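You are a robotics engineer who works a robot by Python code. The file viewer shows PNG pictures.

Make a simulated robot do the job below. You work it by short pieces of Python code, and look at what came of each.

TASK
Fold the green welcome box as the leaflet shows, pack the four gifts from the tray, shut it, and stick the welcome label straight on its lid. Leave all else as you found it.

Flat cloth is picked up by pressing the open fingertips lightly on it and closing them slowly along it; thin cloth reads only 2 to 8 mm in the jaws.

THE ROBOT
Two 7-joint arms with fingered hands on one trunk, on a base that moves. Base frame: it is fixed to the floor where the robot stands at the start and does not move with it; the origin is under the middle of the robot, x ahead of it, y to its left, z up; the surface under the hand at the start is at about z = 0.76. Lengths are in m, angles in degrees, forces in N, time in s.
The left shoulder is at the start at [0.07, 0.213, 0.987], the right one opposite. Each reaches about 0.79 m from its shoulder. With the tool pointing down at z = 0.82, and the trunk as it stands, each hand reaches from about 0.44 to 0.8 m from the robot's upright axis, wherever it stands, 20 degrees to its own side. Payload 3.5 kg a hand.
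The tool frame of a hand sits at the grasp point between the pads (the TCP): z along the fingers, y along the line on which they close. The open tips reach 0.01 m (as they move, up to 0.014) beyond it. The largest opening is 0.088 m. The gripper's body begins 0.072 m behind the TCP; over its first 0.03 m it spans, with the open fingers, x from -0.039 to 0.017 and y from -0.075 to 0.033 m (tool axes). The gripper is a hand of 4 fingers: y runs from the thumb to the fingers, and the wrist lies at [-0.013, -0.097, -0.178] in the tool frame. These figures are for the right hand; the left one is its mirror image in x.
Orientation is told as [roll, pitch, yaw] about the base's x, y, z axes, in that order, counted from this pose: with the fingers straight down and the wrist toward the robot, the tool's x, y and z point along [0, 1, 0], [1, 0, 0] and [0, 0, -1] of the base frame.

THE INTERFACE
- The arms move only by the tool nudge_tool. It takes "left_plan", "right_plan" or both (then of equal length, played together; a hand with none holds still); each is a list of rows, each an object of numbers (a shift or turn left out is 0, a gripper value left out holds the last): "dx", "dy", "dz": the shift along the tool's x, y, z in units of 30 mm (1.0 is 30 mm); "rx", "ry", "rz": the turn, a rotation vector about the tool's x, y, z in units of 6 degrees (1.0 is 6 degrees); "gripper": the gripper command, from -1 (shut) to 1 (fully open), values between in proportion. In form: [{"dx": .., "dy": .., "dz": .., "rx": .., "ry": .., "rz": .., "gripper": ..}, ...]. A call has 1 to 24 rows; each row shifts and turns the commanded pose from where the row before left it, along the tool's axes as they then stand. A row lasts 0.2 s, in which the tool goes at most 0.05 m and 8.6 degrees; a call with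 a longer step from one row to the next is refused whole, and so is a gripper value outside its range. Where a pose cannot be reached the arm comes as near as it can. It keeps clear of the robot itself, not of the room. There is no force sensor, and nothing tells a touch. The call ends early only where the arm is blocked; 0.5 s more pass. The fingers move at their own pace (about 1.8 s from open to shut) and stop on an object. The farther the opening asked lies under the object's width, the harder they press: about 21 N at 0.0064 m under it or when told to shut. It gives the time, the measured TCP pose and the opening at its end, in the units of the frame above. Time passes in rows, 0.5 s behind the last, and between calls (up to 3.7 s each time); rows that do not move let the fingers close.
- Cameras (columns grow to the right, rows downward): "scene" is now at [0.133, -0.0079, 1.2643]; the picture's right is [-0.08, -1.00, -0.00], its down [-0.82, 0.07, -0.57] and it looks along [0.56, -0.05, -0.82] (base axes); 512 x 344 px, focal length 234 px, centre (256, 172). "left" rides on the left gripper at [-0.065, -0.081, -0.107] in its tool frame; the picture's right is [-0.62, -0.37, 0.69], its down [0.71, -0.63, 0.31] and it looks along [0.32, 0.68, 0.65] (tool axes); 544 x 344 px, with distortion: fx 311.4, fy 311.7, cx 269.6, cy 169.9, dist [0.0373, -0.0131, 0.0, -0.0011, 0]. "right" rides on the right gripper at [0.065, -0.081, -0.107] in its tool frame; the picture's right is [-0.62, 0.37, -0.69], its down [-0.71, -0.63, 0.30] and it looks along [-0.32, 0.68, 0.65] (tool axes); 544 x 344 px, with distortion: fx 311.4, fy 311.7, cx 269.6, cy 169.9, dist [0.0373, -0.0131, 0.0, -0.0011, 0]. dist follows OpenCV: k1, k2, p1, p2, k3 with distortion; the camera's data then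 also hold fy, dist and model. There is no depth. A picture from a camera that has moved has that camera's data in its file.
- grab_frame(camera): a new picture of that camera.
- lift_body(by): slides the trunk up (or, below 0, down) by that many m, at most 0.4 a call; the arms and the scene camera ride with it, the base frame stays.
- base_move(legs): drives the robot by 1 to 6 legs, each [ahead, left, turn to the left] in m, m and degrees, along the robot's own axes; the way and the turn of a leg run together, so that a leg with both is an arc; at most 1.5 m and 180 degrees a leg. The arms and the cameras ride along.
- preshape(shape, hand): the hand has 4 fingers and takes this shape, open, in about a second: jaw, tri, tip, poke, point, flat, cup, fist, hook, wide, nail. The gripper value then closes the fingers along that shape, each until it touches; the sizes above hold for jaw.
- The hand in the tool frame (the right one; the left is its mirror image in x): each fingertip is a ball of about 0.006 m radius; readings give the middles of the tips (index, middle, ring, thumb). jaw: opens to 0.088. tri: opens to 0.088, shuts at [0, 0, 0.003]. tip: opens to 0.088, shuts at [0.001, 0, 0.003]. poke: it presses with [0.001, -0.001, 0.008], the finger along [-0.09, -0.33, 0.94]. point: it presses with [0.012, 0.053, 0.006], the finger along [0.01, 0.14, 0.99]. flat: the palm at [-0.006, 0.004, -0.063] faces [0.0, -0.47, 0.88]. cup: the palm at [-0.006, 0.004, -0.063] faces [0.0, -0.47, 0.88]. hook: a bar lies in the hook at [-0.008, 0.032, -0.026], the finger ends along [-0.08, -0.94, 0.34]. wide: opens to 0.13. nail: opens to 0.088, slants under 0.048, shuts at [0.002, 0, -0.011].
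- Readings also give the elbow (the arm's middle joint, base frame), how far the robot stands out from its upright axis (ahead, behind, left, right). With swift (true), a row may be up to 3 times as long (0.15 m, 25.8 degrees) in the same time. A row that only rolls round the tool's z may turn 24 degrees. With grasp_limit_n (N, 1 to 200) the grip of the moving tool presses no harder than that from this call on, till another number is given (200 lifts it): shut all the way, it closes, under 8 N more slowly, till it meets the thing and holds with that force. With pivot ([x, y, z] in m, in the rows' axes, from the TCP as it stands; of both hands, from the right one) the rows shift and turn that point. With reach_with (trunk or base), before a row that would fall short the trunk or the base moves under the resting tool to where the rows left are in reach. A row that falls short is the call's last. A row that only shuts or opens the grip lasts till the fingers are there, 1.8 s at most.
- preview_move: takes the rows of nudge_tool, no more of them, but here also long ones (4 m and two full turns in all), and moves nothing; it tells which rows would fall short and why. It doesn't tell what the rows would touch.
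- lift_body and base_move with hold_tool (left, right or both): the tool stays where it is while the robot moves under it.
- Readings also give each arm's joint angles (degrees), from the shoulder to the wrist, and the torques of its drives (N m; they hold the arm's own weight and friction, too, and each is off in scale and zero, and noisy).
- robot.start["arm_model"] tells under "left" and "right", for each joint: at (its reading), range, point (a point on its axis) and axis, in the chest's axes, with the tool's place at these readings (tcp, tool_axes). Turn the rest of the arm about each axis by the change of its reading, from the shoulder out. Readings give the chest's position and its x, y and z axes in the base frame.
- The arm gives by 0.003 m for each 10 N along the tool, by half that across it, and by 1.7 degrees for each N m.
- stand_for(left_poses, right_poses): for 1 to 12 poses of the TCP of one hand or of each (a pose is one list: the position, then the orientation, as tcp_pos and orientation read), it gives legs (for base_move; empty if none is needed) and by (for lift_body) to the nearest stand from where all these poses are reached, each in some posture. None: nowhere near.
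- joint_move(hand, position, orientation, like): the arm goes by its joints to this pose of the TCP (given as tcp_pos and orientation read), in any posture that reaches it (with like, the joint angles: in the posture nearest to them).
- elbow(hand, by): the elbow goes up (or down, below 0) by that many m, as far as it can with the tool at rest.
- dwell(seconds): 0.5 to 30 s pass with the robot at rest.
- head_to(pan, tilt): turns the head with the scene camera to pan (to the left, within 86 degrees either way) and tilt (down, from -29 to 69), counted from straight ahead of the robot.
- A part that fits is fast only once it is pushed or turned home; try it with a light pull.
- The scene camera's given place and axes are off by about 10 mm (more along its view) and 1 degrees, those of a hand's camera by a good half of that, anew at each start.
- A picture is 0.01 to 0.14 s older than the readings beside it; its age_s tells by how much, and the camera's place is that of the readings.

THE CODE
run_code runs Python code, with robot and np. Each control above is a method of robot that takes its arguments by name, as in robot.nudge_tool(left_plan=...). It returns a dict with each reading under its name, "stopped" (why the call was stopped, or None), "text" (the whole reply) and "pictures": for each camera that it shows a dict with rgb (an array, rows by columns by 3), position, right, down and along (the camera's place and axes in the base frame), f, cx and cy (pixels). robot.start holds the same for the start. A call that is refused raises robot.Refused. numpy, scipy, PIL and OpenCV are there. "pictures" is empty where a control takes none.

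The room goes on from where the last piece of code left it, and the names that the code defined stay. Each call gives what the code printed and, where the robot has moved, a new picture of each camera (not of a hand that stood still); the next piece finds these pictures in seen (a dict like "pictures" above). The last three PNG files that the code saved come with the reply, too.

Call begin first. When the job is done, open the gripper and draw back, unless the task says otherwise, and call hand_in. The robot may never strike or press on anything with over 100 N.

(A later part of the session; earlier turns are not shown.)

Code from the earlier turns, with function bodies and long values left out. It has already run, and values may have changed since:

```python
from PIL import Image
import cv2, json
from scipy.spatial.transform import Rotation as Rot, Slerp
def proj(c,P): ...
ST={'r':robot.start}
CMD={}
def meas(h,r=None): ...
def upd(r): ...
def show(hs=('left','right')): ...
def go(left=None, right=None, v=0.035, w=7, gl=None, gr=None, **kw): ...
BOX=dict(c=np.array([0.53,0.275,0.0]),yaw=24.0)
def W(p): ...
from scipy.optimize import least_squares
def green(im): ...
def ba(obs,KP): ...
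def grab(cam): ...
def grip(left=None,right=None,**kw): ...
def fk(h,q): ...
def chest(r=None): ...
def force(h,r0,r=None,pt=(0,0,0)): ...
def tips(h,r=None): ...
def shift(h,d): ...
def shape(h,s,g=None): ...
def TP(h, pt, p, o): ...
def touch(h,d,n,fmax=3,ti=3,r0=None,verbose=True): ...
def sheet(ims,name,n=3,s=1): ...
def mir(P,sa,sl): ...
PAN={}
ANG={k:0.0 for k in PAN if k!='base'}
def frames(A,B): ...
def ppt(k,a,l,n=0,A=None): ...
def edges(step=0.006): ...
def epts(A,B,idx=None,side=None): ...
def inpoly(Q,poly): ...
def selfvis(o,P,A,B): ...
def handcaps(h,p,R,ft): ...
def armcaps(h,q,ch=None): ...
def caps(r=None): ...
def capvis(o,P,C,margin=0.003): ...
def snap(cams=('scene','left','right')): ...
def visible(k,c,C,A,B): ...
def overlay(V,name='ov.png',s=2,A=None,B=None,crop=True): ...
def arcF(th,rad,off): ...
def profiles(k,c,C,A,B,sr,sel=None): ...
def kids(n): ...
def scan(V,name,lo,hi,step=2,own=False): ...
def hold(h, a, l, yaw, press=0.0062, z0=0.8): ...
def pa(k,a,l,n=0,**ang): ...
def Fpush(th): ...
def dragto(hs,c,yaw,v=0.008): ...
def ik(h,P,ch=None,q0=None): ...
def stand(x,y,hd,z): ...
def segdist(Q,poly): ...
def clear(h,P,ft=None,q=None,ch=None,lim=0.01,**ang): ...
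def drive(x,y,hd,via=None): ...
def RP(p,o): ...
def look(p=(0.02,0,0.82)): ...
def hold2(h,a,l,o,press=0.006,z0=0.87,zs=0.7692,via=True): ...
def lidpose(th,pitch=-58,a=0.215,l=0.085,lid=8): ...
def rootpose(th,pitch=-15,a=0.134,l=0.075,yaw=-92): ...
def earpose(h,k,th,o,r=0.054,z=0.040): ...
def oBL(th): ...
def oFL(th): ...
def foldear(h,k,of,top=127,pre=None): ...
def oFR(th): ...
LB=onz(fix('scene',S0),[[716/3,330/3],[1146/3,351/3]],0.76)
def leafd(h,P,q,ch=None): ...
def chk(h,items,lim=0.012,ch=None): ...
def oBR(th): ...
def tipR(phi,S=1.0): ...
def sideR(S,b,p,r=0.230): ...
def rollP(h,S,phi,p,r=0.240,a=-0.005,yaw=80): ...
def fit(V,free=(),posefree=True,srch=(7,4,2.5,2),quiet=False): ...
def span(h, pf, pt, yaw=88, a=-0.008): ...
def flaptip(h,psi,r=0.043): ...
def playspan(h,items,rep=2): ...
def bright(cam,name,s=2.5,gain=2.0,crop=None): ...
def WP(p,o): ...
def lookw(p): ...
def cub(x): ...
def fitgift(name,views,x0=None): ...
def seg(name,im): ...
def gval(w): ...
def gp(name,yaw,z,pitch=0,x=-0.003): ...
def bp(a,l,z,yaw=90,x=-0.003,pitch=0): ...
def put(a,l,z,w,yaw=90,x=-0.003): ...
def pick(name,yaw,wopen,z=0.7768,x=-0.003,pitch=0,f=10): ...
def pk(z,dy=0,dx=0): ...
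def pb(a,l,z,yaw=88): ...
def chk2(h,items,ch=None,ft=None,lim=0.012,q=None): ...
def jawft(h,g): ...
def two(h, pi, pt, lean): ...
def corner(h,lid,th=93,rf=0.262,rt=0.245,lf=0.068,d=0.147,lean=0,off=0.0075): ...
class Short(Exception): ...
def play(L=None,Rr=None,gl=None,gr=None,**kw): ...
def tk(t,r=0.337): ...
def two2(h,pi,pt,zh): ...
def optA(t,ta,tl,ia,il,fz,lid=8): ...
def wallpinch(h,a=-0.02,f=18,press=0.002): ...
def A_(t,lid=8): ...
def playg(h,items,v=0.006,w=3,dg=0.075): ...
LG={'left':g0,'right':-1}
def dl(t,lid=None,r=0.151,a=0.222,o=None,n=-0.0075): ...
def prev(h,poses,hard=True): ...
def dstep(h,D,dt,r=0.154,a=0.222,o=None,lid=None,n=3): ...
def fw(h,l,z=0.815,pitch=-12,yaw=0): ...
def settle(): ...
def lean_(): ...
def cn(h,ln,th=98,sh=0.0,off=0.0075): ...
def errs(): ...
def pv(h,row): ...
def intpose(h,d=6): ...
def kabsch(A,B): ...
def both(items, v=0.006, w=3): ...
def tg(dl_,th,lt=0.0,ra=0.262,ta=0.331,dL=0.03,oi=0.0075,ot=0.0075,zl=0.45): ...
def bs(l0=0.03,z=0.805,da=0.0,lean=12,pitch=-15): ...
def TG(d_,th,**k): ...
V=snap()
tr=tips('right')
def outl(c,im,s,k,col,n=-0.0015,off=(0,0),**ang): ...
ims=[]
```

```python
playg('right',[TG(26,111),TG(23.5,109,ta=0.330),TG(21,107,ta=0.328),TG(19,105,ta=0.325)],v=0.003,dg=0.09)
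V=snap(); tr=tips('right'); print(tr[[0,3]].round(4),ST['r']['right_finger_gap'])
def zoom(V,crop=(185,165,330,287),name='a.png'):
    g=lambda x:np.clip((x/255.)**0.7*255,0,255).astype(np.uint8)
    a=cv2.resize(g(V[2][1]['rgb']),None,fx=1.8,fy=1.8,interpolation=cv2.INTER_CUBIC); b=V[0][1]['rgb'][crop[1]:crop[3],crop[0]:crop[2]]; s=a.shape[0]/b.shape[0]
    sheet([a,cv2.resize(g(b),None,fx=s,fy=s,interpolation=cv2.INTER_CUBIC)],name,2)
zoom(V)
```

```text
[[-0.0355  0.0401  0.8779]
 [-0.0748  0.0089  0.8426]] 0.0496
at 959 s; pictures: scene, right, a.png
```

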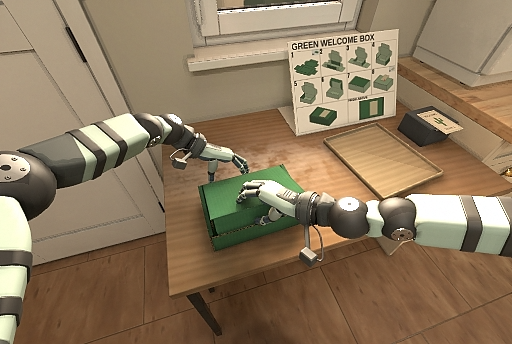

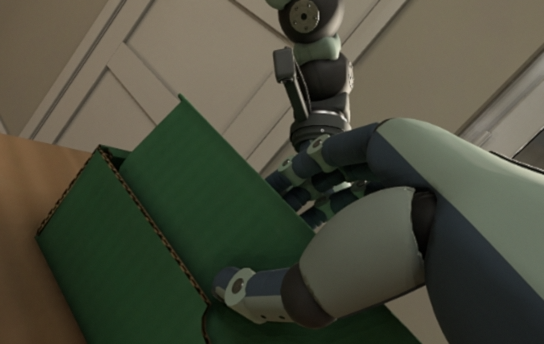

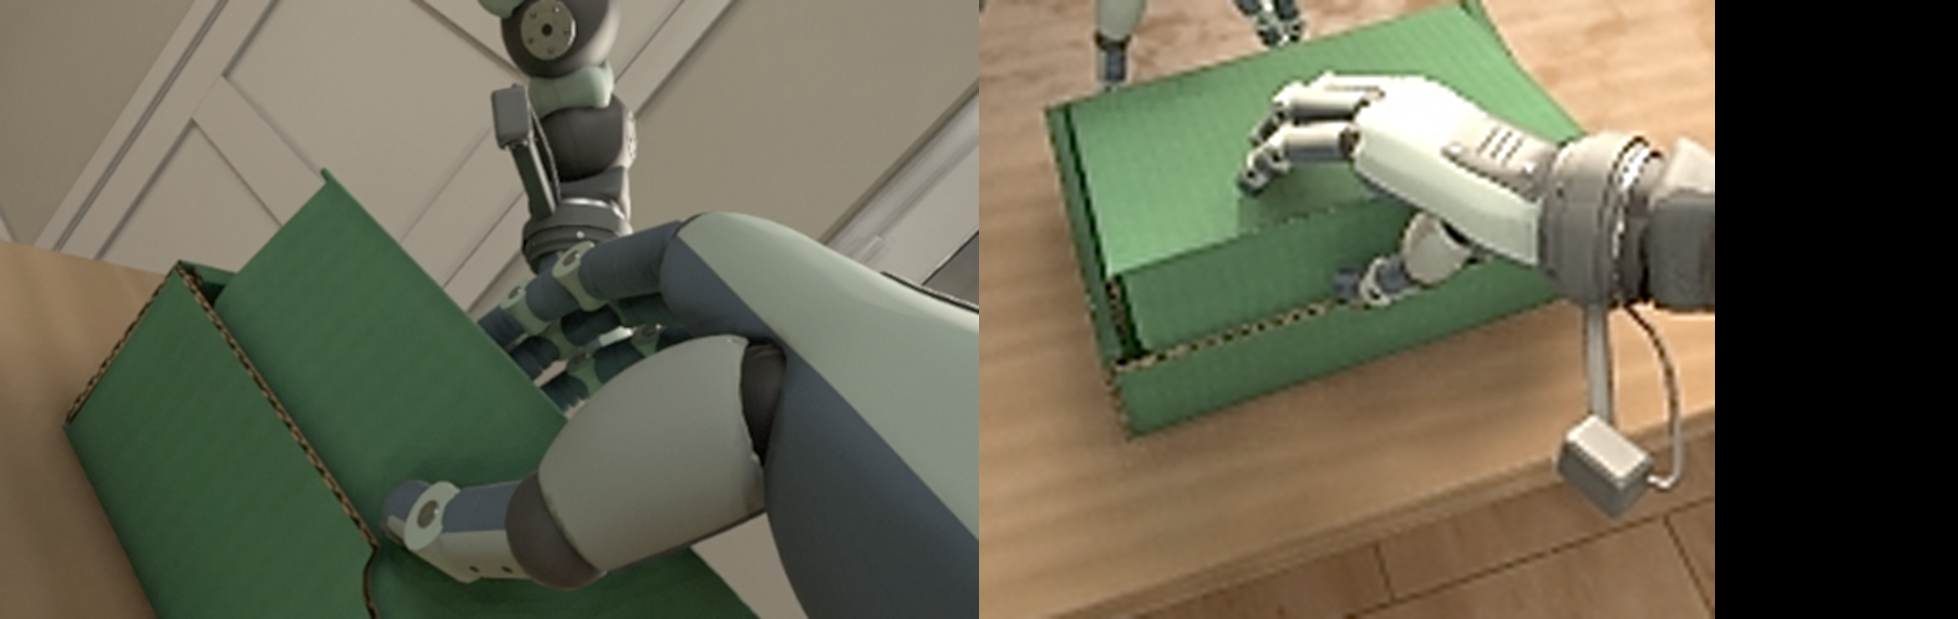

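```python
def PRS(d_,dv,ra=0.262,l=0.04,n=0.0075):
    pi=pa('lid',ra,l,-n,lid=180-d_-ANG['B']); return two2('right',pi,pi+np.array(dv),[0.25,0.45,-1])
it=[PRS(19,(-0.046,-0.03,-0.029)),PRS(18.5,(-0.053,-0.03,-0.018)),PRS(17,(-0.058,-0.03,-0.004)),PRS(14,(-0.058,-0.03,0.004)),PRS(10,(-0.058,-0.03,0.008))]
print([round(g,2) for p,g in it],LG); prev('right',[p for p,g in it])
playg('right',it,v=0.004,w=3)
V=snap(); ANG.update(lid=78,tuck=95); fit(V,['lid','B','F']); print(tips('right')[[0,3]].round(4),pa('lid',0.262,0.04,-0.0075)); zoom(V)
```

```text
[0.14, 0.17, 0.21, 0.21, 0.22] {'left': 0.4774374925563487, 'right': 0.12232733159327065}
moved a,l mm [-1.4 -1.3] dyaw 1.4 box [0.4972 0.2664] -8.2 {'lid': 71.3, 'B': 97.1, 'F': 87.4} n 486 med 0.16
[[-0.0438  0.042   0.8589]
 [-0.1033  0.0135  0.8668]] [-0.0498  0.04    0.8611]
at 964 s; pictures: scene, right, left, a.png
```

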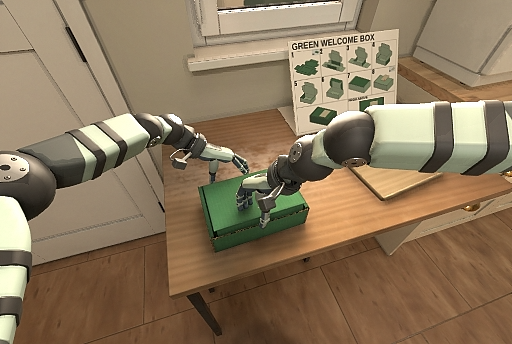

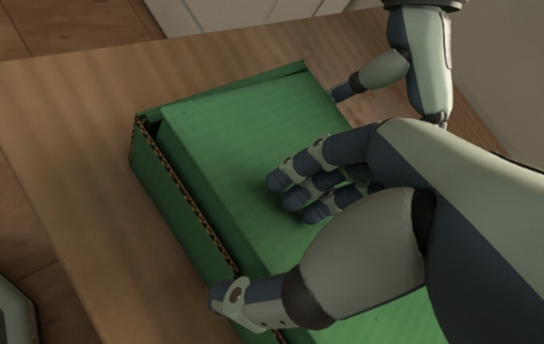

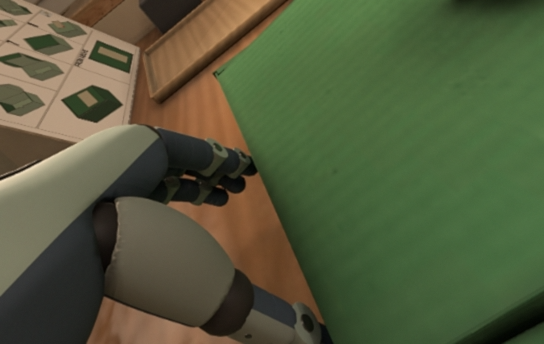

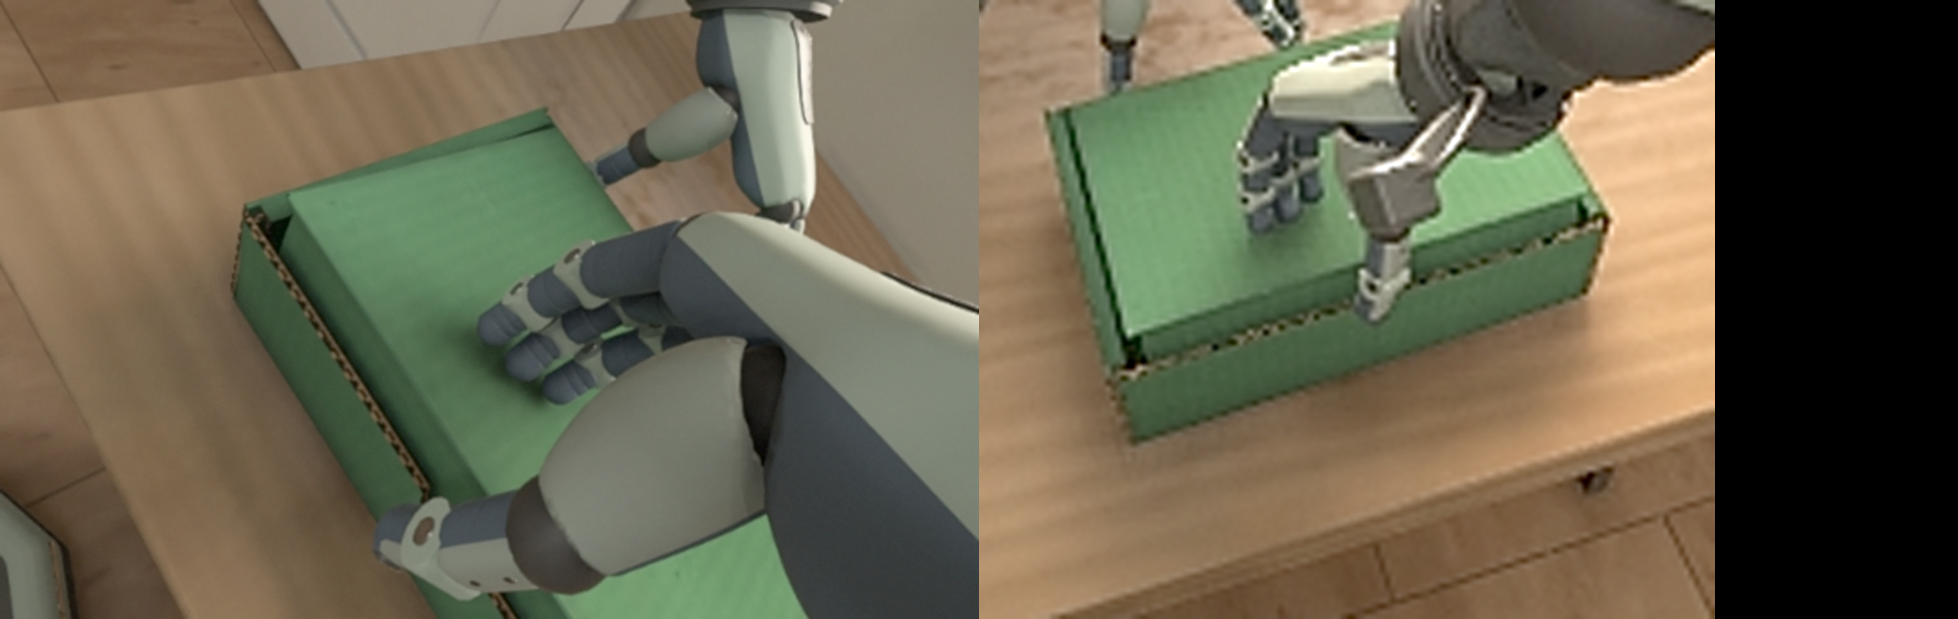

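```python
ANG.update(B=89); r0=ST['r']
for d_ in (6,2.5,0,-1.5):
    playg('right',[PRS(d_,(-0.058,-0.03,0.012))],v=0.003,w=3); print(d_,tips('right')[0].round(4),force('right',r0).round(1),(meas('right')[0]-CMD['right'][0]).round(4))
V=snap(); zoom(V)
```

```text
6 [-0.0437  0.0403  0.8507] [ 0.5  1.2 -0. ] [-0.0003  0.0001  0.0005]
2.5 [-0.0438  0.0403  0.8441] [0.1 0.7 0.4] [ 0.0006 -0.      0.0011]
0 [-0.0435  0.0401  0.8412] [ 0.4 -0.5  4.6] [ 0.0012 -0.0003  0.0033]
-1.5 [-0.0434  0.0402  0.8388] [ 0.8 -1.5  8.4] [ 0.0014 -0.0001  0.0039]
at 968 s; pictures: scene, right, a.png
```

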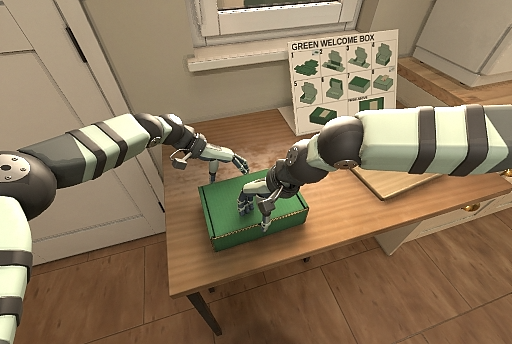

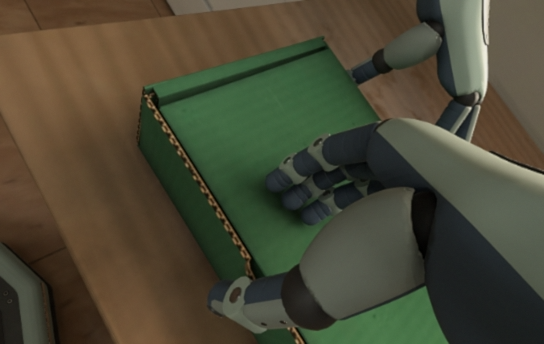

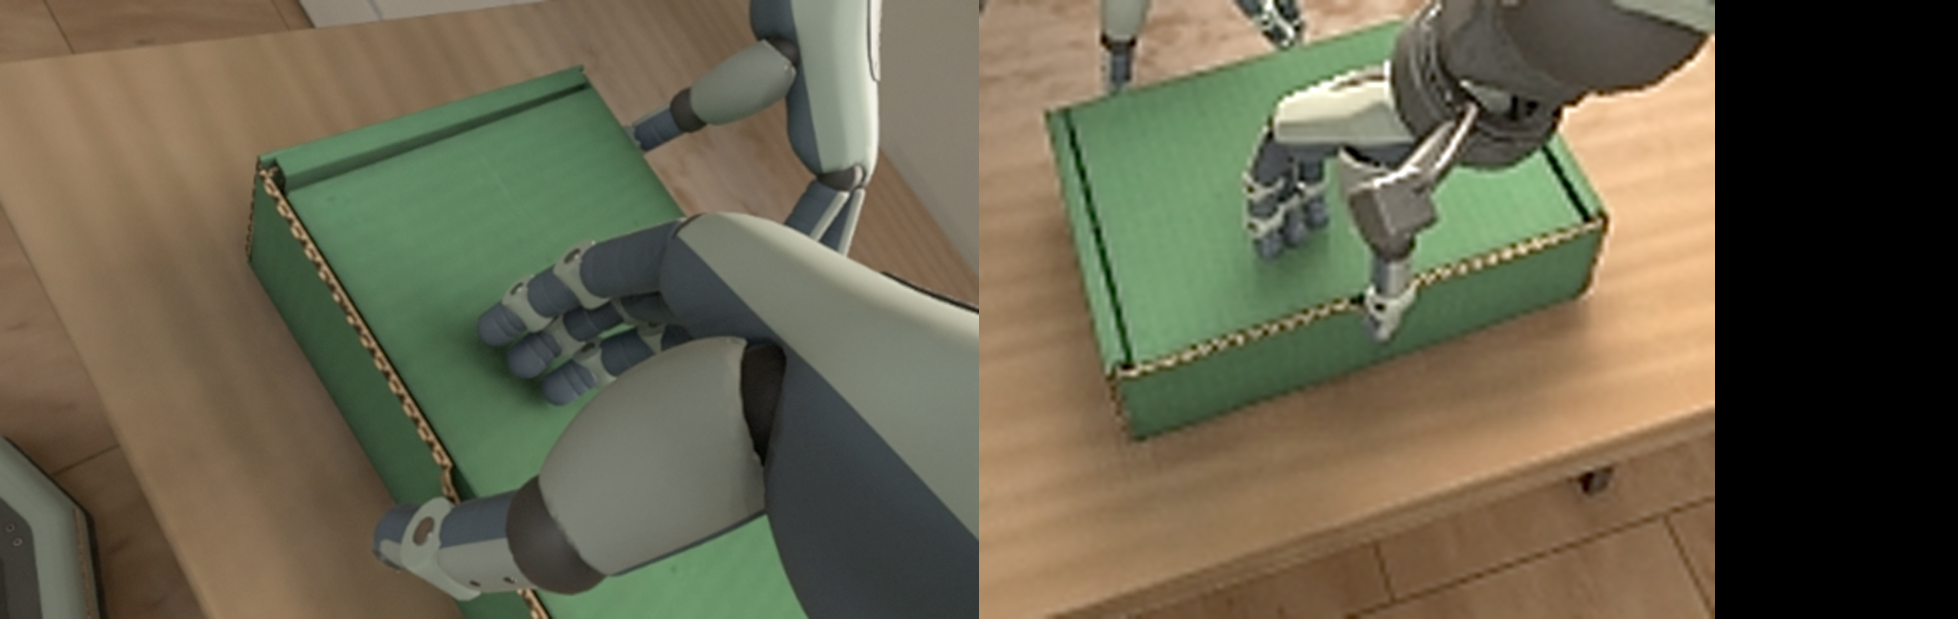

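```python
upd(robot.dwell(seconds=5))
go(right=shift('right',[0,0,0.012]),v=0.002); go(right=shift('right',[0,0,0.03]),v=0.008)
go(left=shift('left',[0.01,0,0]),v=0.004)
V=snap(); zoom(V); print(tips('right').round(4))
```

```text
[[-0.0454  0.0399  0.8769]
 [-0.0405  0.0273  0.8731]
 [-0.0346  0.0136  0.8722]
 [-0.1038  0.0105  0.8886]]
at 977 s; pictures: scene, right, left, a.png
```

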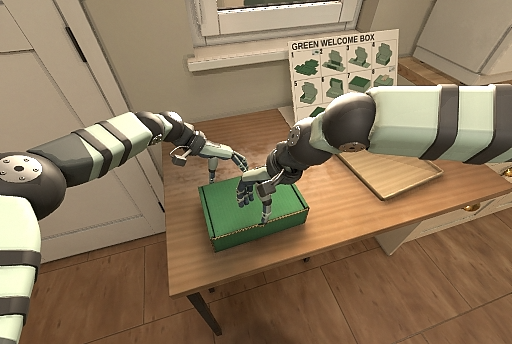

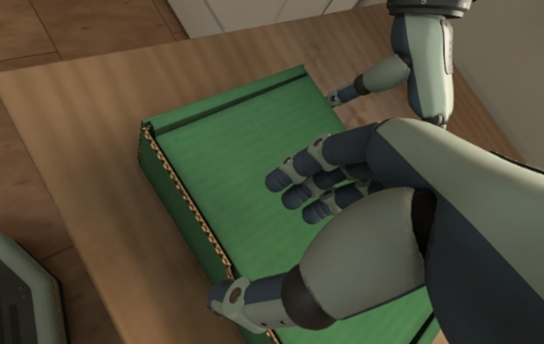

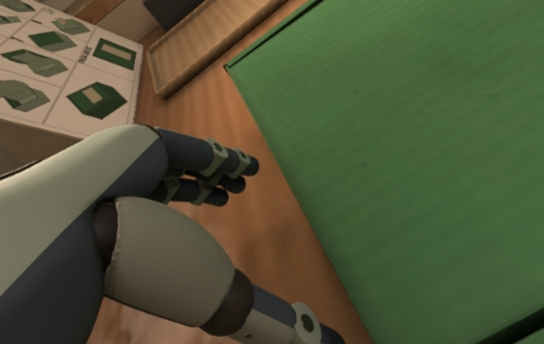

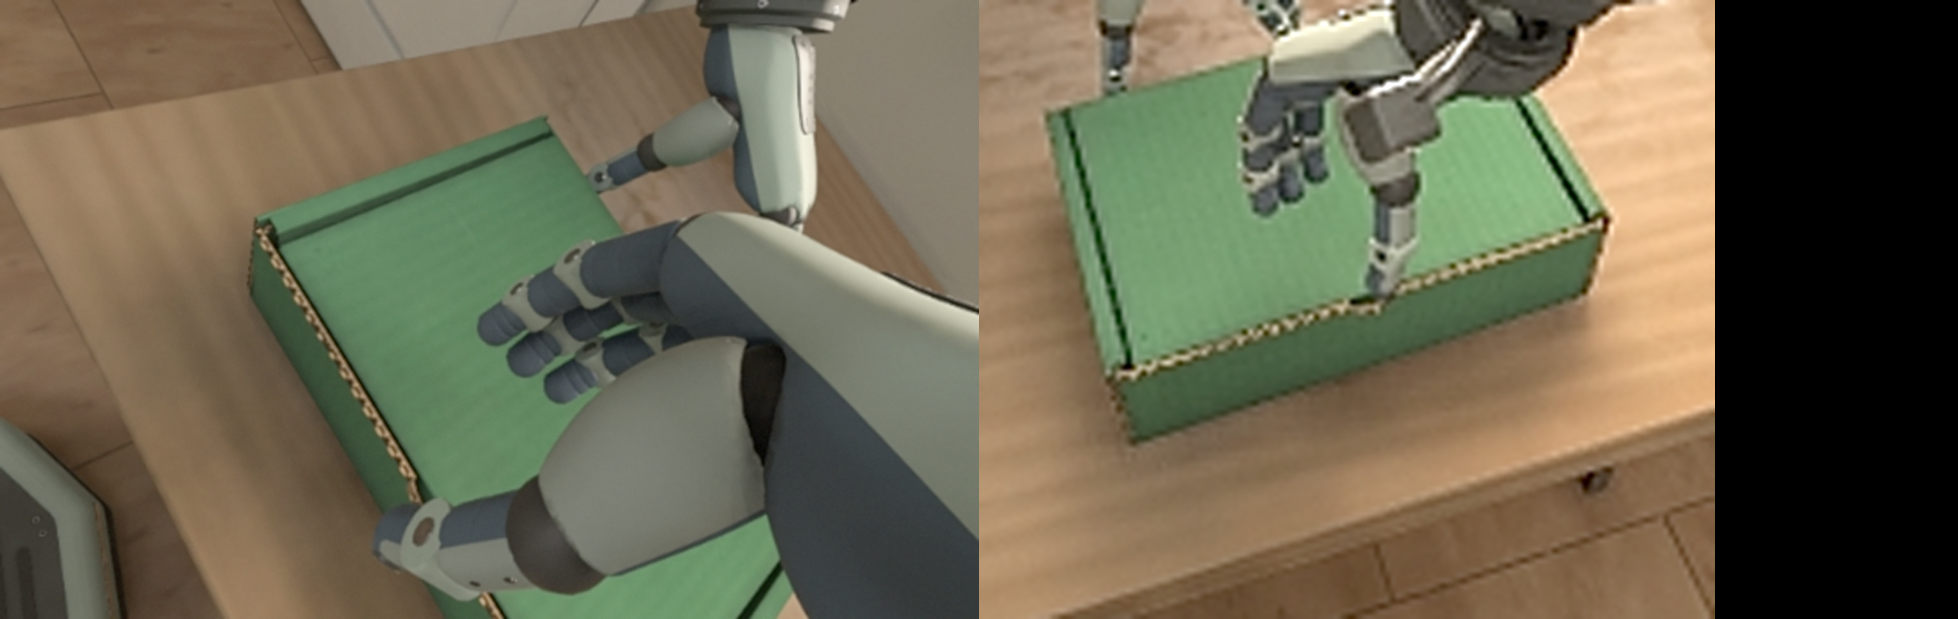

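```python
PL=[shift('left',[0.005,0.01,0.06]),bs(l0=0.16,z=0.92,da=-0.02,lean=8,pitch=-10),RP([0.43,0.25,0.97],[0,-15,-55])]
PR=[shift('right',[0,-0.02,0.03]),shift('right',[-0.01,-0.09,0.06]),RP([0.42,-0.22,0.97],[0,-15,45])]
prev('left',PL); prev('right',PR); go(left=PL,right=PR,v=0.025)
V=snap(); ANG.update(lid=91,B=89,tuck=89,DL=89,DR=89,F=87); fit(V,['lid','B','F']); overlay([V[0],V[2]],'a.png',s=2)
lookw((0.5,-0.40,0.82)); c=grab('scene'); Image.fromarray(cv2.resize(c['rgb'][100:250,170:370],None,fx=5,fy=5,interpolation=cv2.INTER_CUBIC)).save('b.png')
```

```text
moved a,l mm [-0.   1.4] dyaw -0.1 box [0.4974 0.2677] -8.3 {'lid': 93.8, 'B': 89.1, 'F': 86.4} n 1265 med 0.18
at 983 s; pictures: scene, right, left, a.png, b.png
```

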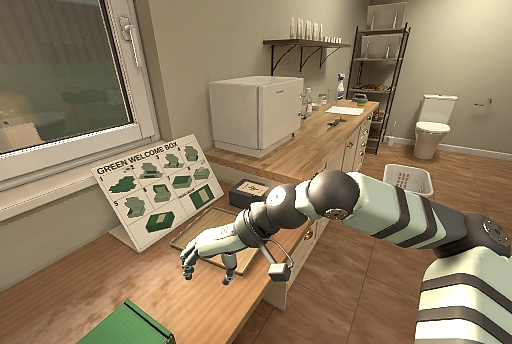

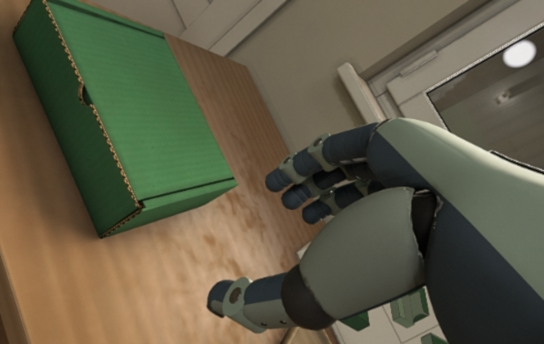

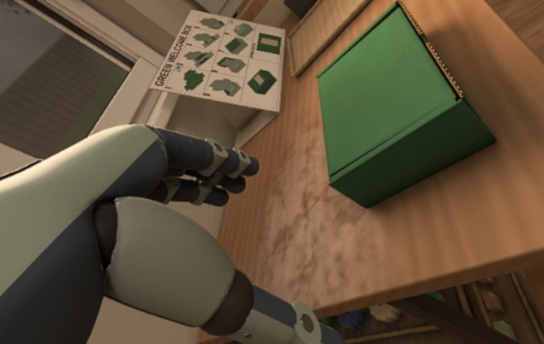

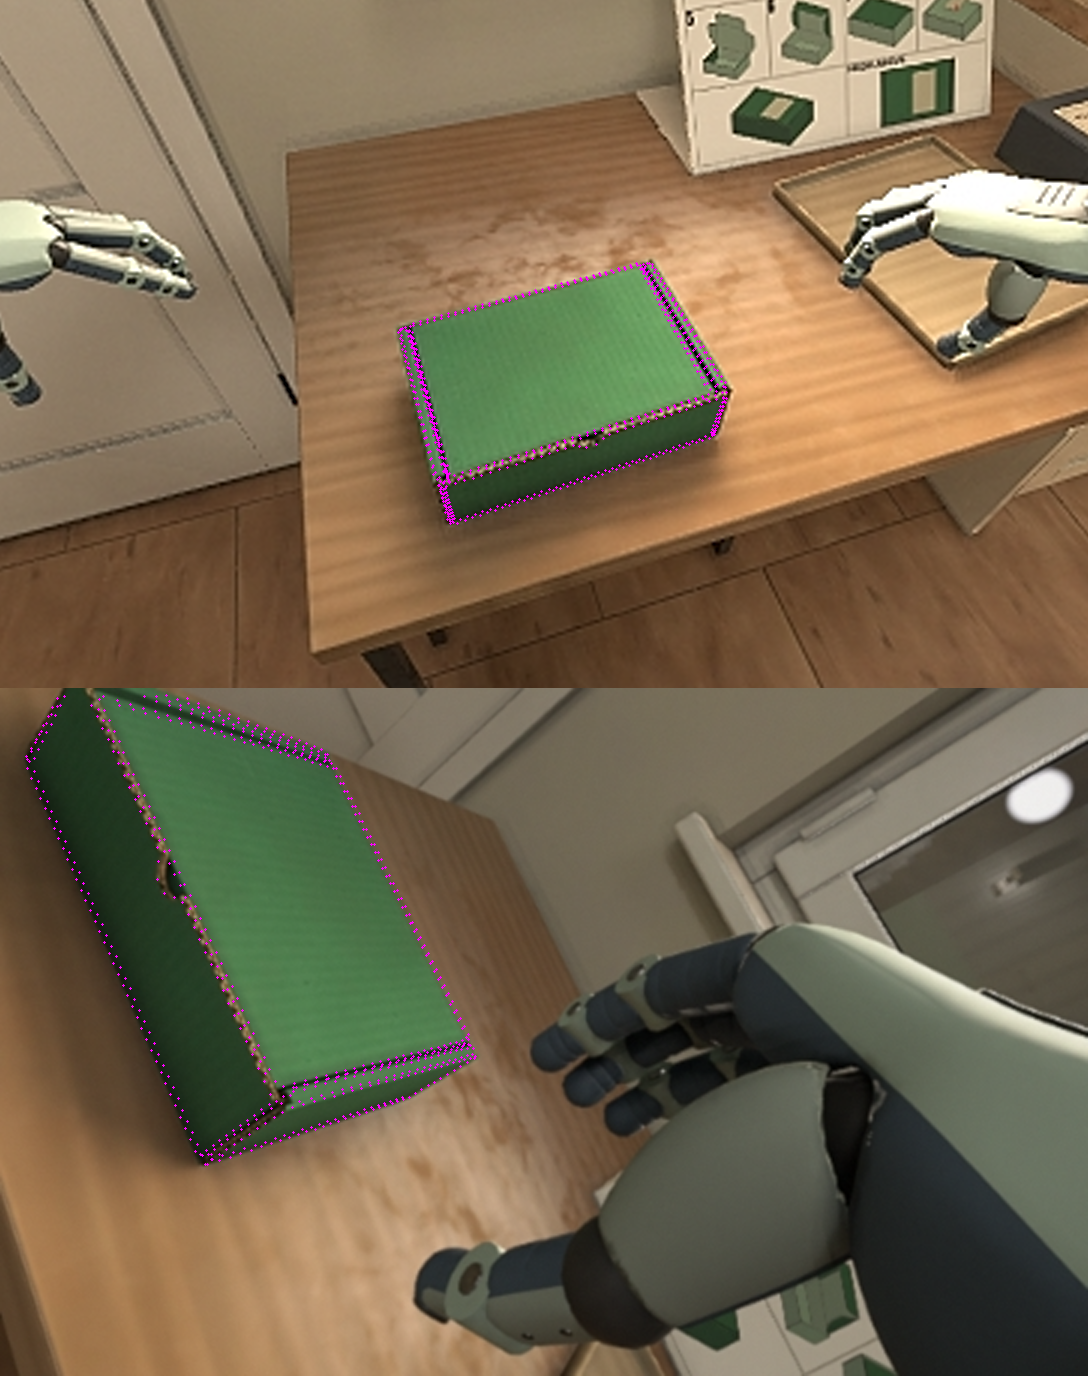

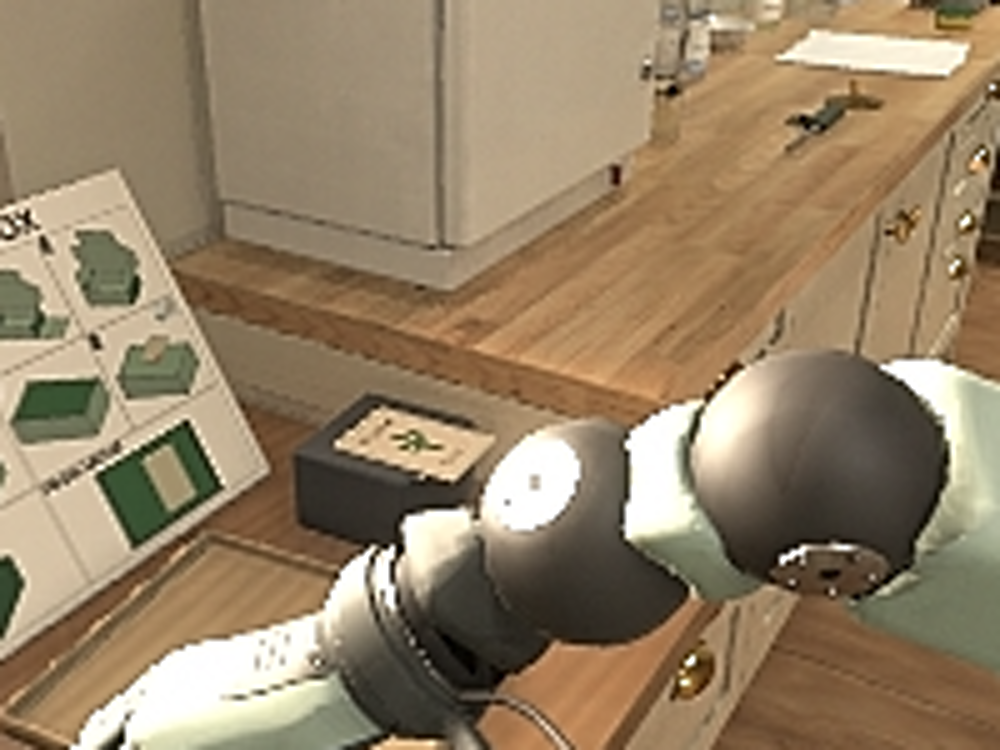

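```python
go(right=RP([0.38,-0.22,1.0],[0,-15,45]),left=RP([0.38,0.25,1.0],[0,-15,-45]))
drive(-0.10,-0.16,-12,via=[(-0.06,0.30,-12)])
lookw((0.5,-0.40,0.82)); settle(); c=grab('scene'); c2=grab('right')
Image.fromarray(cv2.resize(c['rgb'][100:250,170:370],None,fx=5,fy=5,interpolation=cv2.INTER_CUBIC)).save('b.png'); show()
```

```text
[-0.1008, -0.1627, -12.2]
left p [0.3199 0.0021 0.9984] o [0.0, -15.1, -57.0] gap 0.0865 err [0. 0. 0.] rerr [0. 0. 0.] q [164.5, 86.8, 60.9, 130.1, 66.0, -27.0, -71.8]
right p [ 0.2232 -0.4607  1.0012] o [0.1, -15.0, 33.0] gap 0.0561 err [0. 0. 0.] rerr [0. 0. 0.] q [158.2, 82.7, 66.2, 133.2, 61.3, -24.3, -64.8]
at 990 s; pictures: scene, right, left, b.png
```

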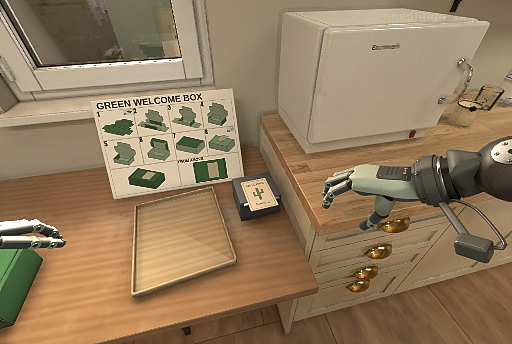

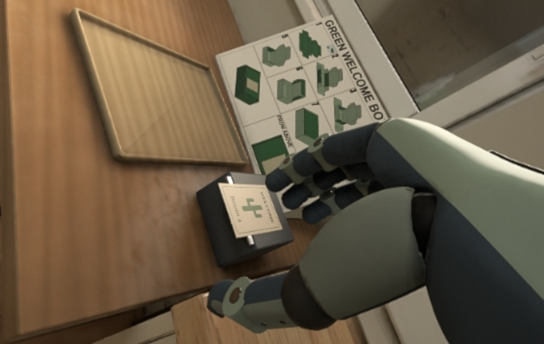

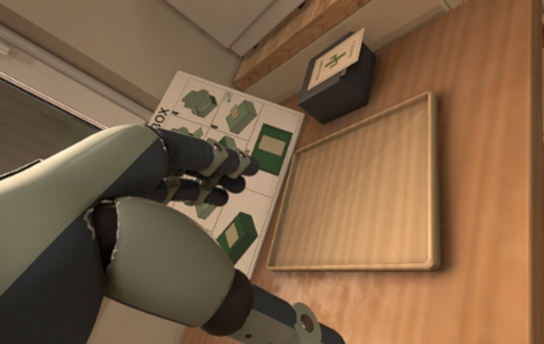

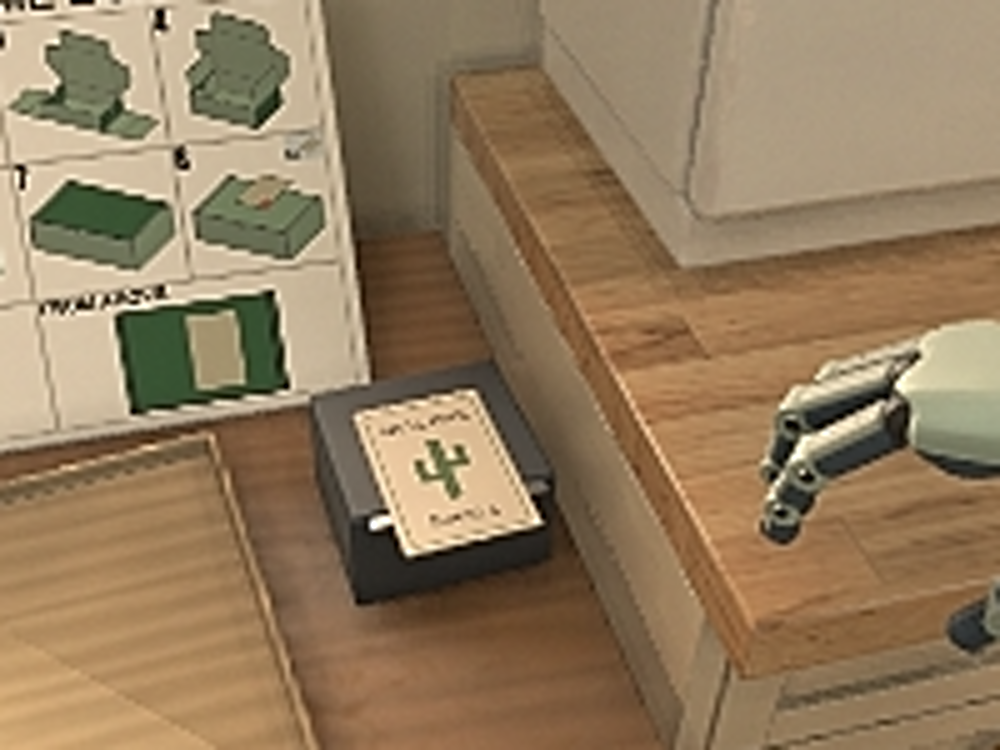

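```python
grip(left=-1,right=-1,grasp_limit_n=200)
PR=[WP([0.40,-0.42,1.0],[0,-20,10]),WP([0.54,-0.42,0.99],[0,-25,0])]; PL=[WP([0.38,-0.10,0.95],[0,-15,-60]),WP([0.42,-0.17,0.90],[0,-20,-80])]
chk('right',[(p,{}) for p in PR]); chk('left',[(p,{}) for p in PL])
print(prev('right',PR,False),prev('left',PL,False))
```

```text
{} [137.  49.  66. 114.  47.   7. -44.] 0.0 {} leaf 212
{} [124.  28.  63.  83.  39.  13. -45.] 0.0 {} leaf 79
{} [140.  66.  59. 124.  39. -11. -68.] 0.0 {} leaf 277
{} [120.  52.  59. 106.  19. -23. -86.] 0.0 {} leaf 224
True True
at 996 s; pictures: scene, right, left
```

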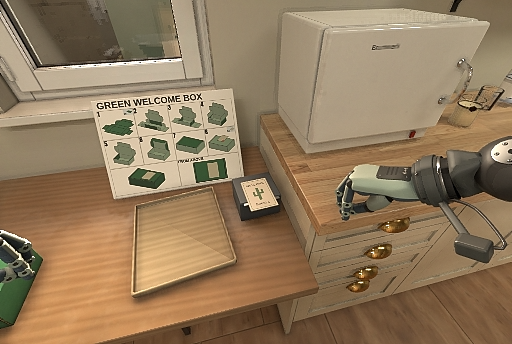

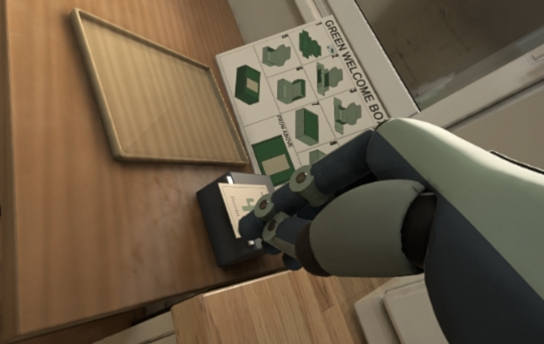

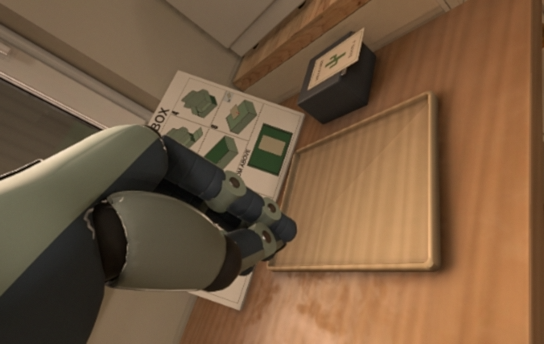

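```python
grip(left=0.6,right=0.6)
go(right=PR[0],left=PL[0],v=0.025); ca=grab('right'); 
go(right=WP([0.52,-0.42,0.99],[0,-25,0]),left=PL[1],v=0.02); cb=grab('right'); cl=grab('left'); cs=grab('scene')
print(ST['r']['right_elbow'])
sheet([cv2.resize(x['rgb'],None,fx=1.8,fy=1.8,interpolation=cv2.INTER_CUBIC) for x in (ca,cb,cl,cs)],'a.png',2)
```

```text
[0.1091, -0.5646, 1.1671]
at 1004 s; pictures: scene, right, left, a.png
```

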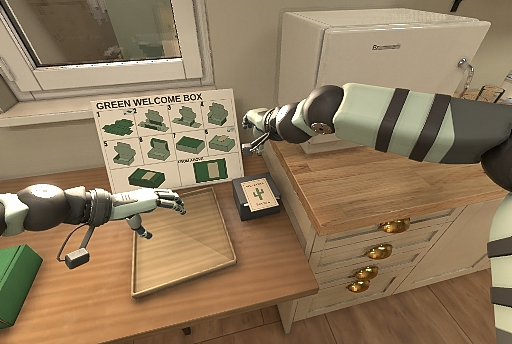

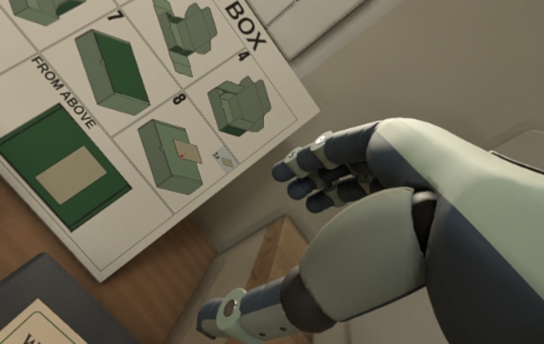

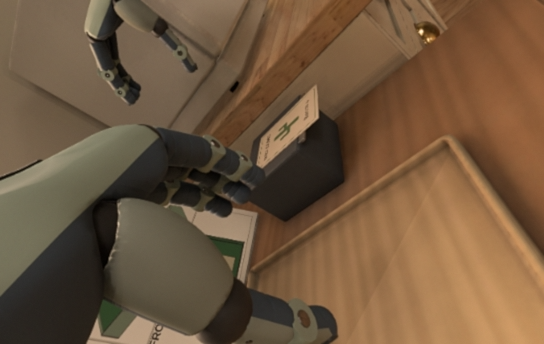

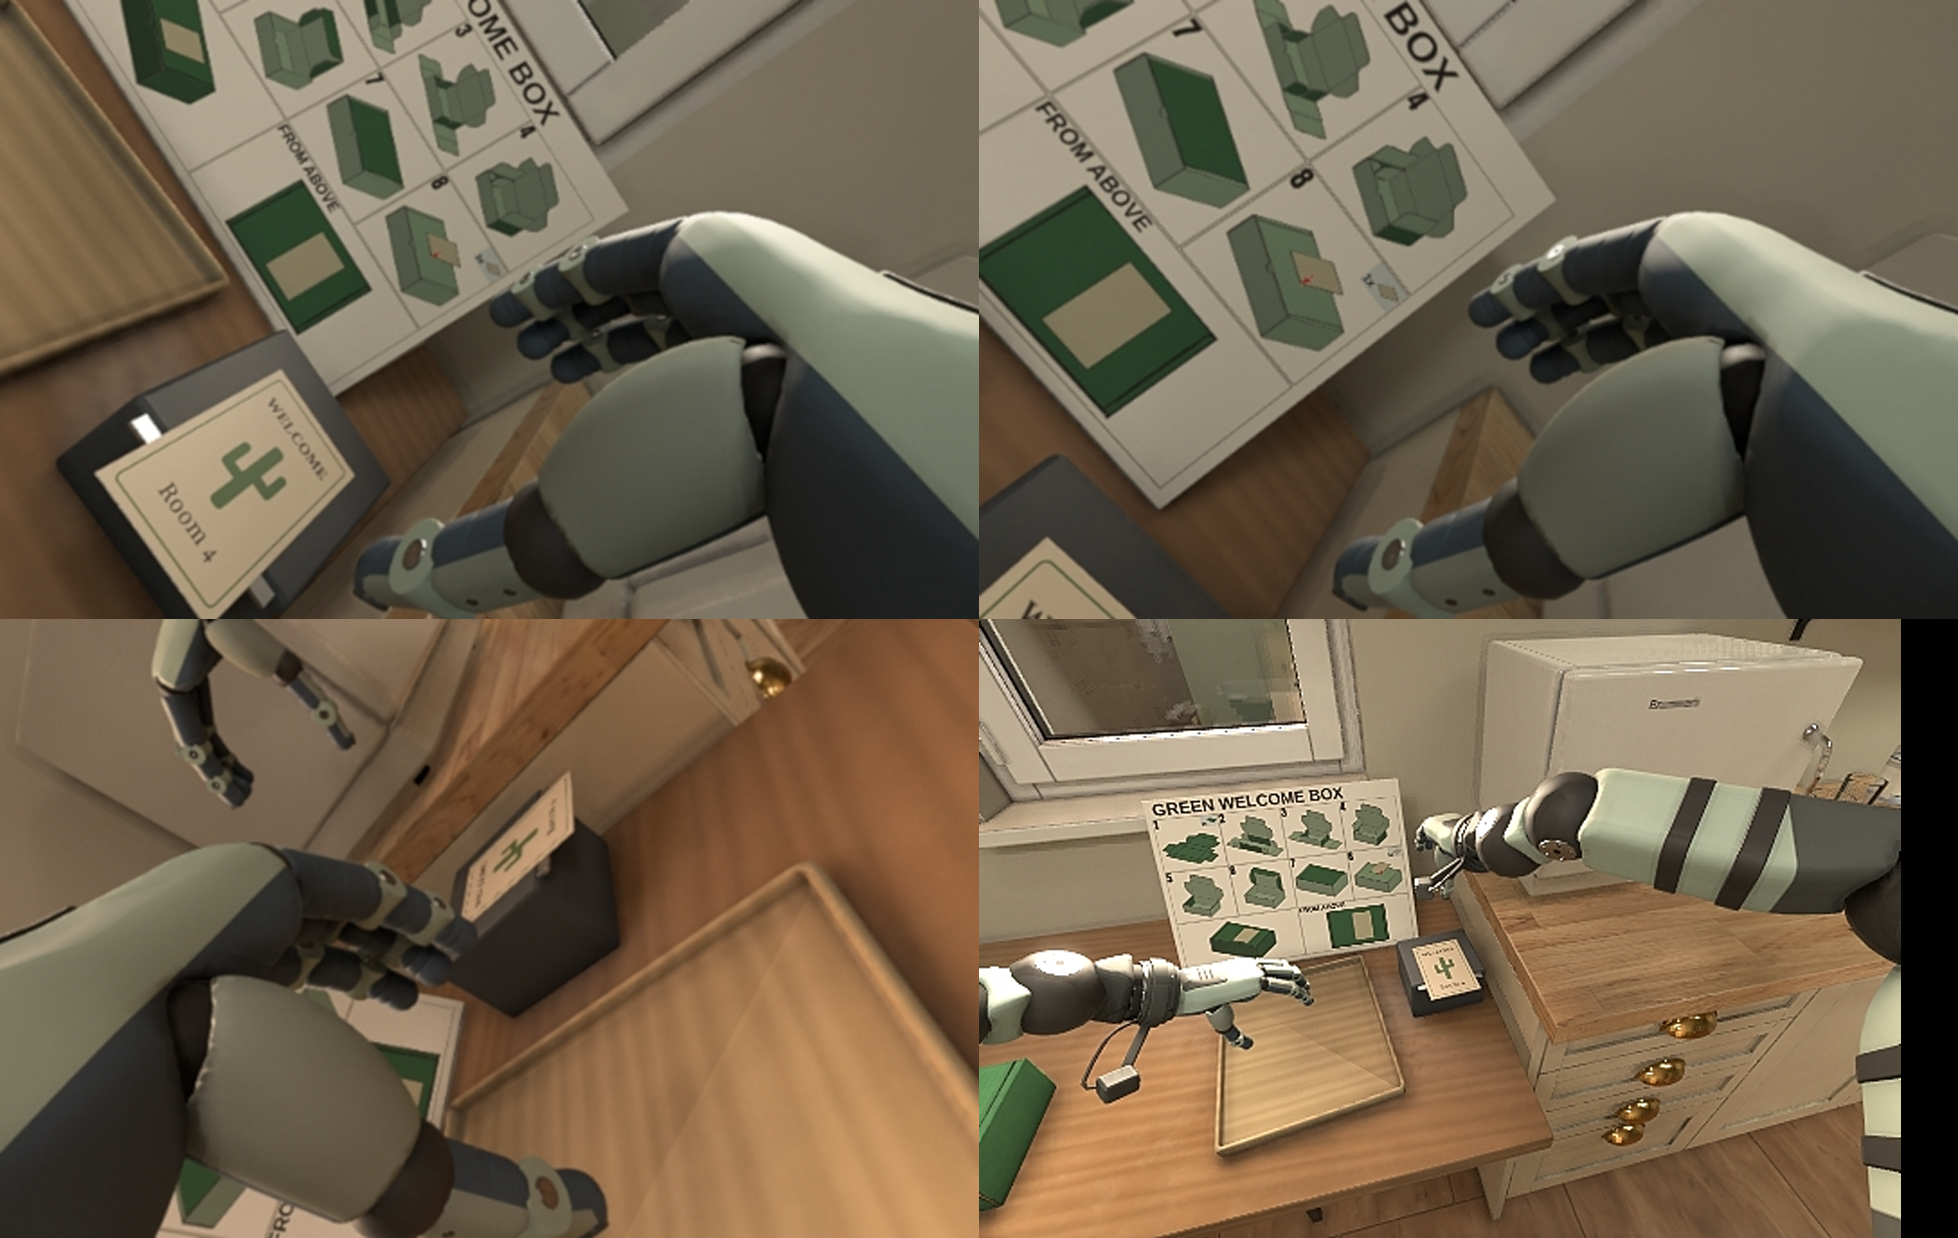

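```python
from scipy.ndimage import map_coordinates, gaussian_filter
def rectpts(x,size,n=24,ins=0.06):
    Rr_=Rot.from_euler('xyz',x[3:6],degrees=True).as_matrix(); L_,W_=size; u=np.linspace(-.5+ins,.5-ins,n); one=np.ones(n)
    Q=np.concatenate([np.c_[u*L_,one*W_/2],np.c_[u*L_,-one*W_/2],np.c_[one*L_/2,u*W_],np.c_[-one*L_/2,u*W_]]); N=np.repeat([[0,1,0],[0,-1,0],[1,0,0],[-1,0,0]],n,0)
    return x[:3]+np.c_[Q,np.zeros(len(Q))]@Rr_.T,N@Rr_.T
def rectcorn(x,size):
    Rr_=Rot.from_euler('xyz',x[3:6],degrees=True).as_matrix(); return x[:3]+np.array([[a*size[0]/2,b*size[1]/2,0] for a,b in ((-1,1),(1,1),(1,-1),(-1,-1))])@Rr_.T
def rectfit(cams,x0,size,freesize=False,srch=(4,2.5,1.5),prior=None,thr=0.05,feat=None,mask=None):
    x=np.r_[x0,size].astype(float); sc=np.r_[1e-3,1e-3,1e-3,1,1,1,1e-3,1e-3]; xs=x.copy()
    for sr in srch:
        obs=[]
        for ic,c in enumerate(cams):
            im=c['rgb'].astype(float); G=np.log(gaussian_filter(feat(im) if feat else im[...,0],0.6)+8)
            P_,N_=rectpts(x[:6],x[6:]); u=proj(c,P_); T_=np.cross(N_,Rot.from_euler('xyz',x[3:6],degrees=True).as_matrix()[:,2])
            t_=proj(c,P_+T_*0.001)-u; t_/=np.linalg.norm(t_,axis=1)[:,None]; n_=np.c_[-t_[:,1],t_[:,0]]; n_*=np.sign(((proj(c,P_+N_*0.001)-u)*n_).sum(1))[:,None]
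            d_=np.arange(-sr,sr+.01,0.1); S_=u[:,None]+d_[None,:,None]*n_[:,None]
            f_=lambda o:map_coordinates(G,[(S_+o*n_[:,None])[...,1],(S_+o*n_[:,None])[...,0]],order=1,mode='nearest')
            g_=np.exp(f_(-0.7))-np.exp(f_(0.7)); j=g_.argmax(1); gm=(f_(-0.7)-f_(0.7))[np.arange(len(j)),j]
            ok=(gm>thr)&(j>0)&(j<len(d_)-1)&(u[:,0]>3)&(u[:,1]>3)&(u[:,0]<G.shape[1]-4)&(u[:,1]<G.shape[0]-4)
            if mask: ok&=mask(ic,c,P_,u)
            obs.append((c,np.where(ok)[0],(u+n_*d_[j][:,None])[ok],n_[ok]))
        def res(y):
            z=x+y*sc; P_,_=rectpts(z[:6],z[6:]); out=[((proj(c,P_[i])-uu)*nn).sum(1) for c,i,uu,nn in obs if len(i)]
            w=np.r_[prior if prior is not None else [0.01]*6,[0.01 if freesize else 100]*2]
            return np.concatenate(out+[(z-xs)/sc*w])
        s=least_squares(res,np.zeros(8),loss='cauchy',f_scale=max(0.5,sr/4)); x=x+s.x*sc
    print('rect',x[:3].round(4),x[3:6].round(2),x[6:].round(4),'n',[len(o[1]) for o in obs],'med %.2f'%np.median(np.abs(s.fun))); return x[:6],x[6:]
def rectshow(cams,x,size,name='a.png',H=620,m=25,n=3):
    ims=[]
    for c in cams:
        u=proj(c,rectcorn(x,size)); lo=np.maximum(u.min(0)-m,0).astype(int); hi=np.minimum(u.max(0)+m,c['rgb'].shape[1::-1]).astype(int); s=H/max(hi-lo)
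        im=cv2.resize(c['rgb'][lo[1]:hi[1],lo[0]:hi[0]],None,fx=s,fy=s,interpolation=cv2.INTER_CUBIC)
        for q_ in np.r_[proj(c,rectpts(x,size)[0]),u]: cv2.circle(im,tuple(int(round(v)) for v in (q_-lo+.5)*s-.5),2,(255,0,255),-1)
        ims.append(im)
    sheet(ims,name,min(n,len(ims)))
obsc=[(ca,0,(52.5,262)),(ca,1,(155.9,205.3)),(ca,2,(197,262.5)),(cl,3,(316.4,84.2)),(cl,0,(318.7,118.1)),(cl,1,(260.3,168.1)),(cs,1,(241.4,181.4)),(cs,2,(265.9,177)),(cs,3,(278.1,205.9)),(cs,0,(251.4,212))]
s_=least_squares(lambda z:np.concatenate([proj(c,rectcorn(z[:6],z[6:])[i])[0]-uv for c,i,uv in obsc]),[0.47,-0.41,0.83,0,0,-11,0.114,0.076],x_scale=[1e-3]*3+[1]*3+[1e-3]*2); print(s_.x.round(4),np.abs(s_.fun).max())
LX,LS=rectfit([ca,cl,cs,cb,c2],s_.x[:6],s_.x[6:],True); rectshow([ca,cl,cs,cb,c2],LX,LS); print(rectcorn(LX,LS))
print(LB)
```

```text
[ 0.4727 -0.4174  0.8371 -3.0697 -2.8791 -8.0731  0.1069  0.0727] 3.1439514924448986
rect [ 0.4739 -0.4185  0.8357] [-0.62 -0.34 -7.32] [0.1139 0.0763] n [91, 62, 95, 12, 92] med 0.21
[[ 0.4223 -0.3734  0.835 ]
 [ 0.5352 -0.3879  0.8357]
 [ 0.5255 -0.4636  0.8365]
 [ 0.4126 -0.4491  0.8358]]
[[ 0.7106 -0.0223  0.76  ]
 [ 0.6321 -0.4474  0.76  ]]
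at 1004 s; pictures: a.png
```

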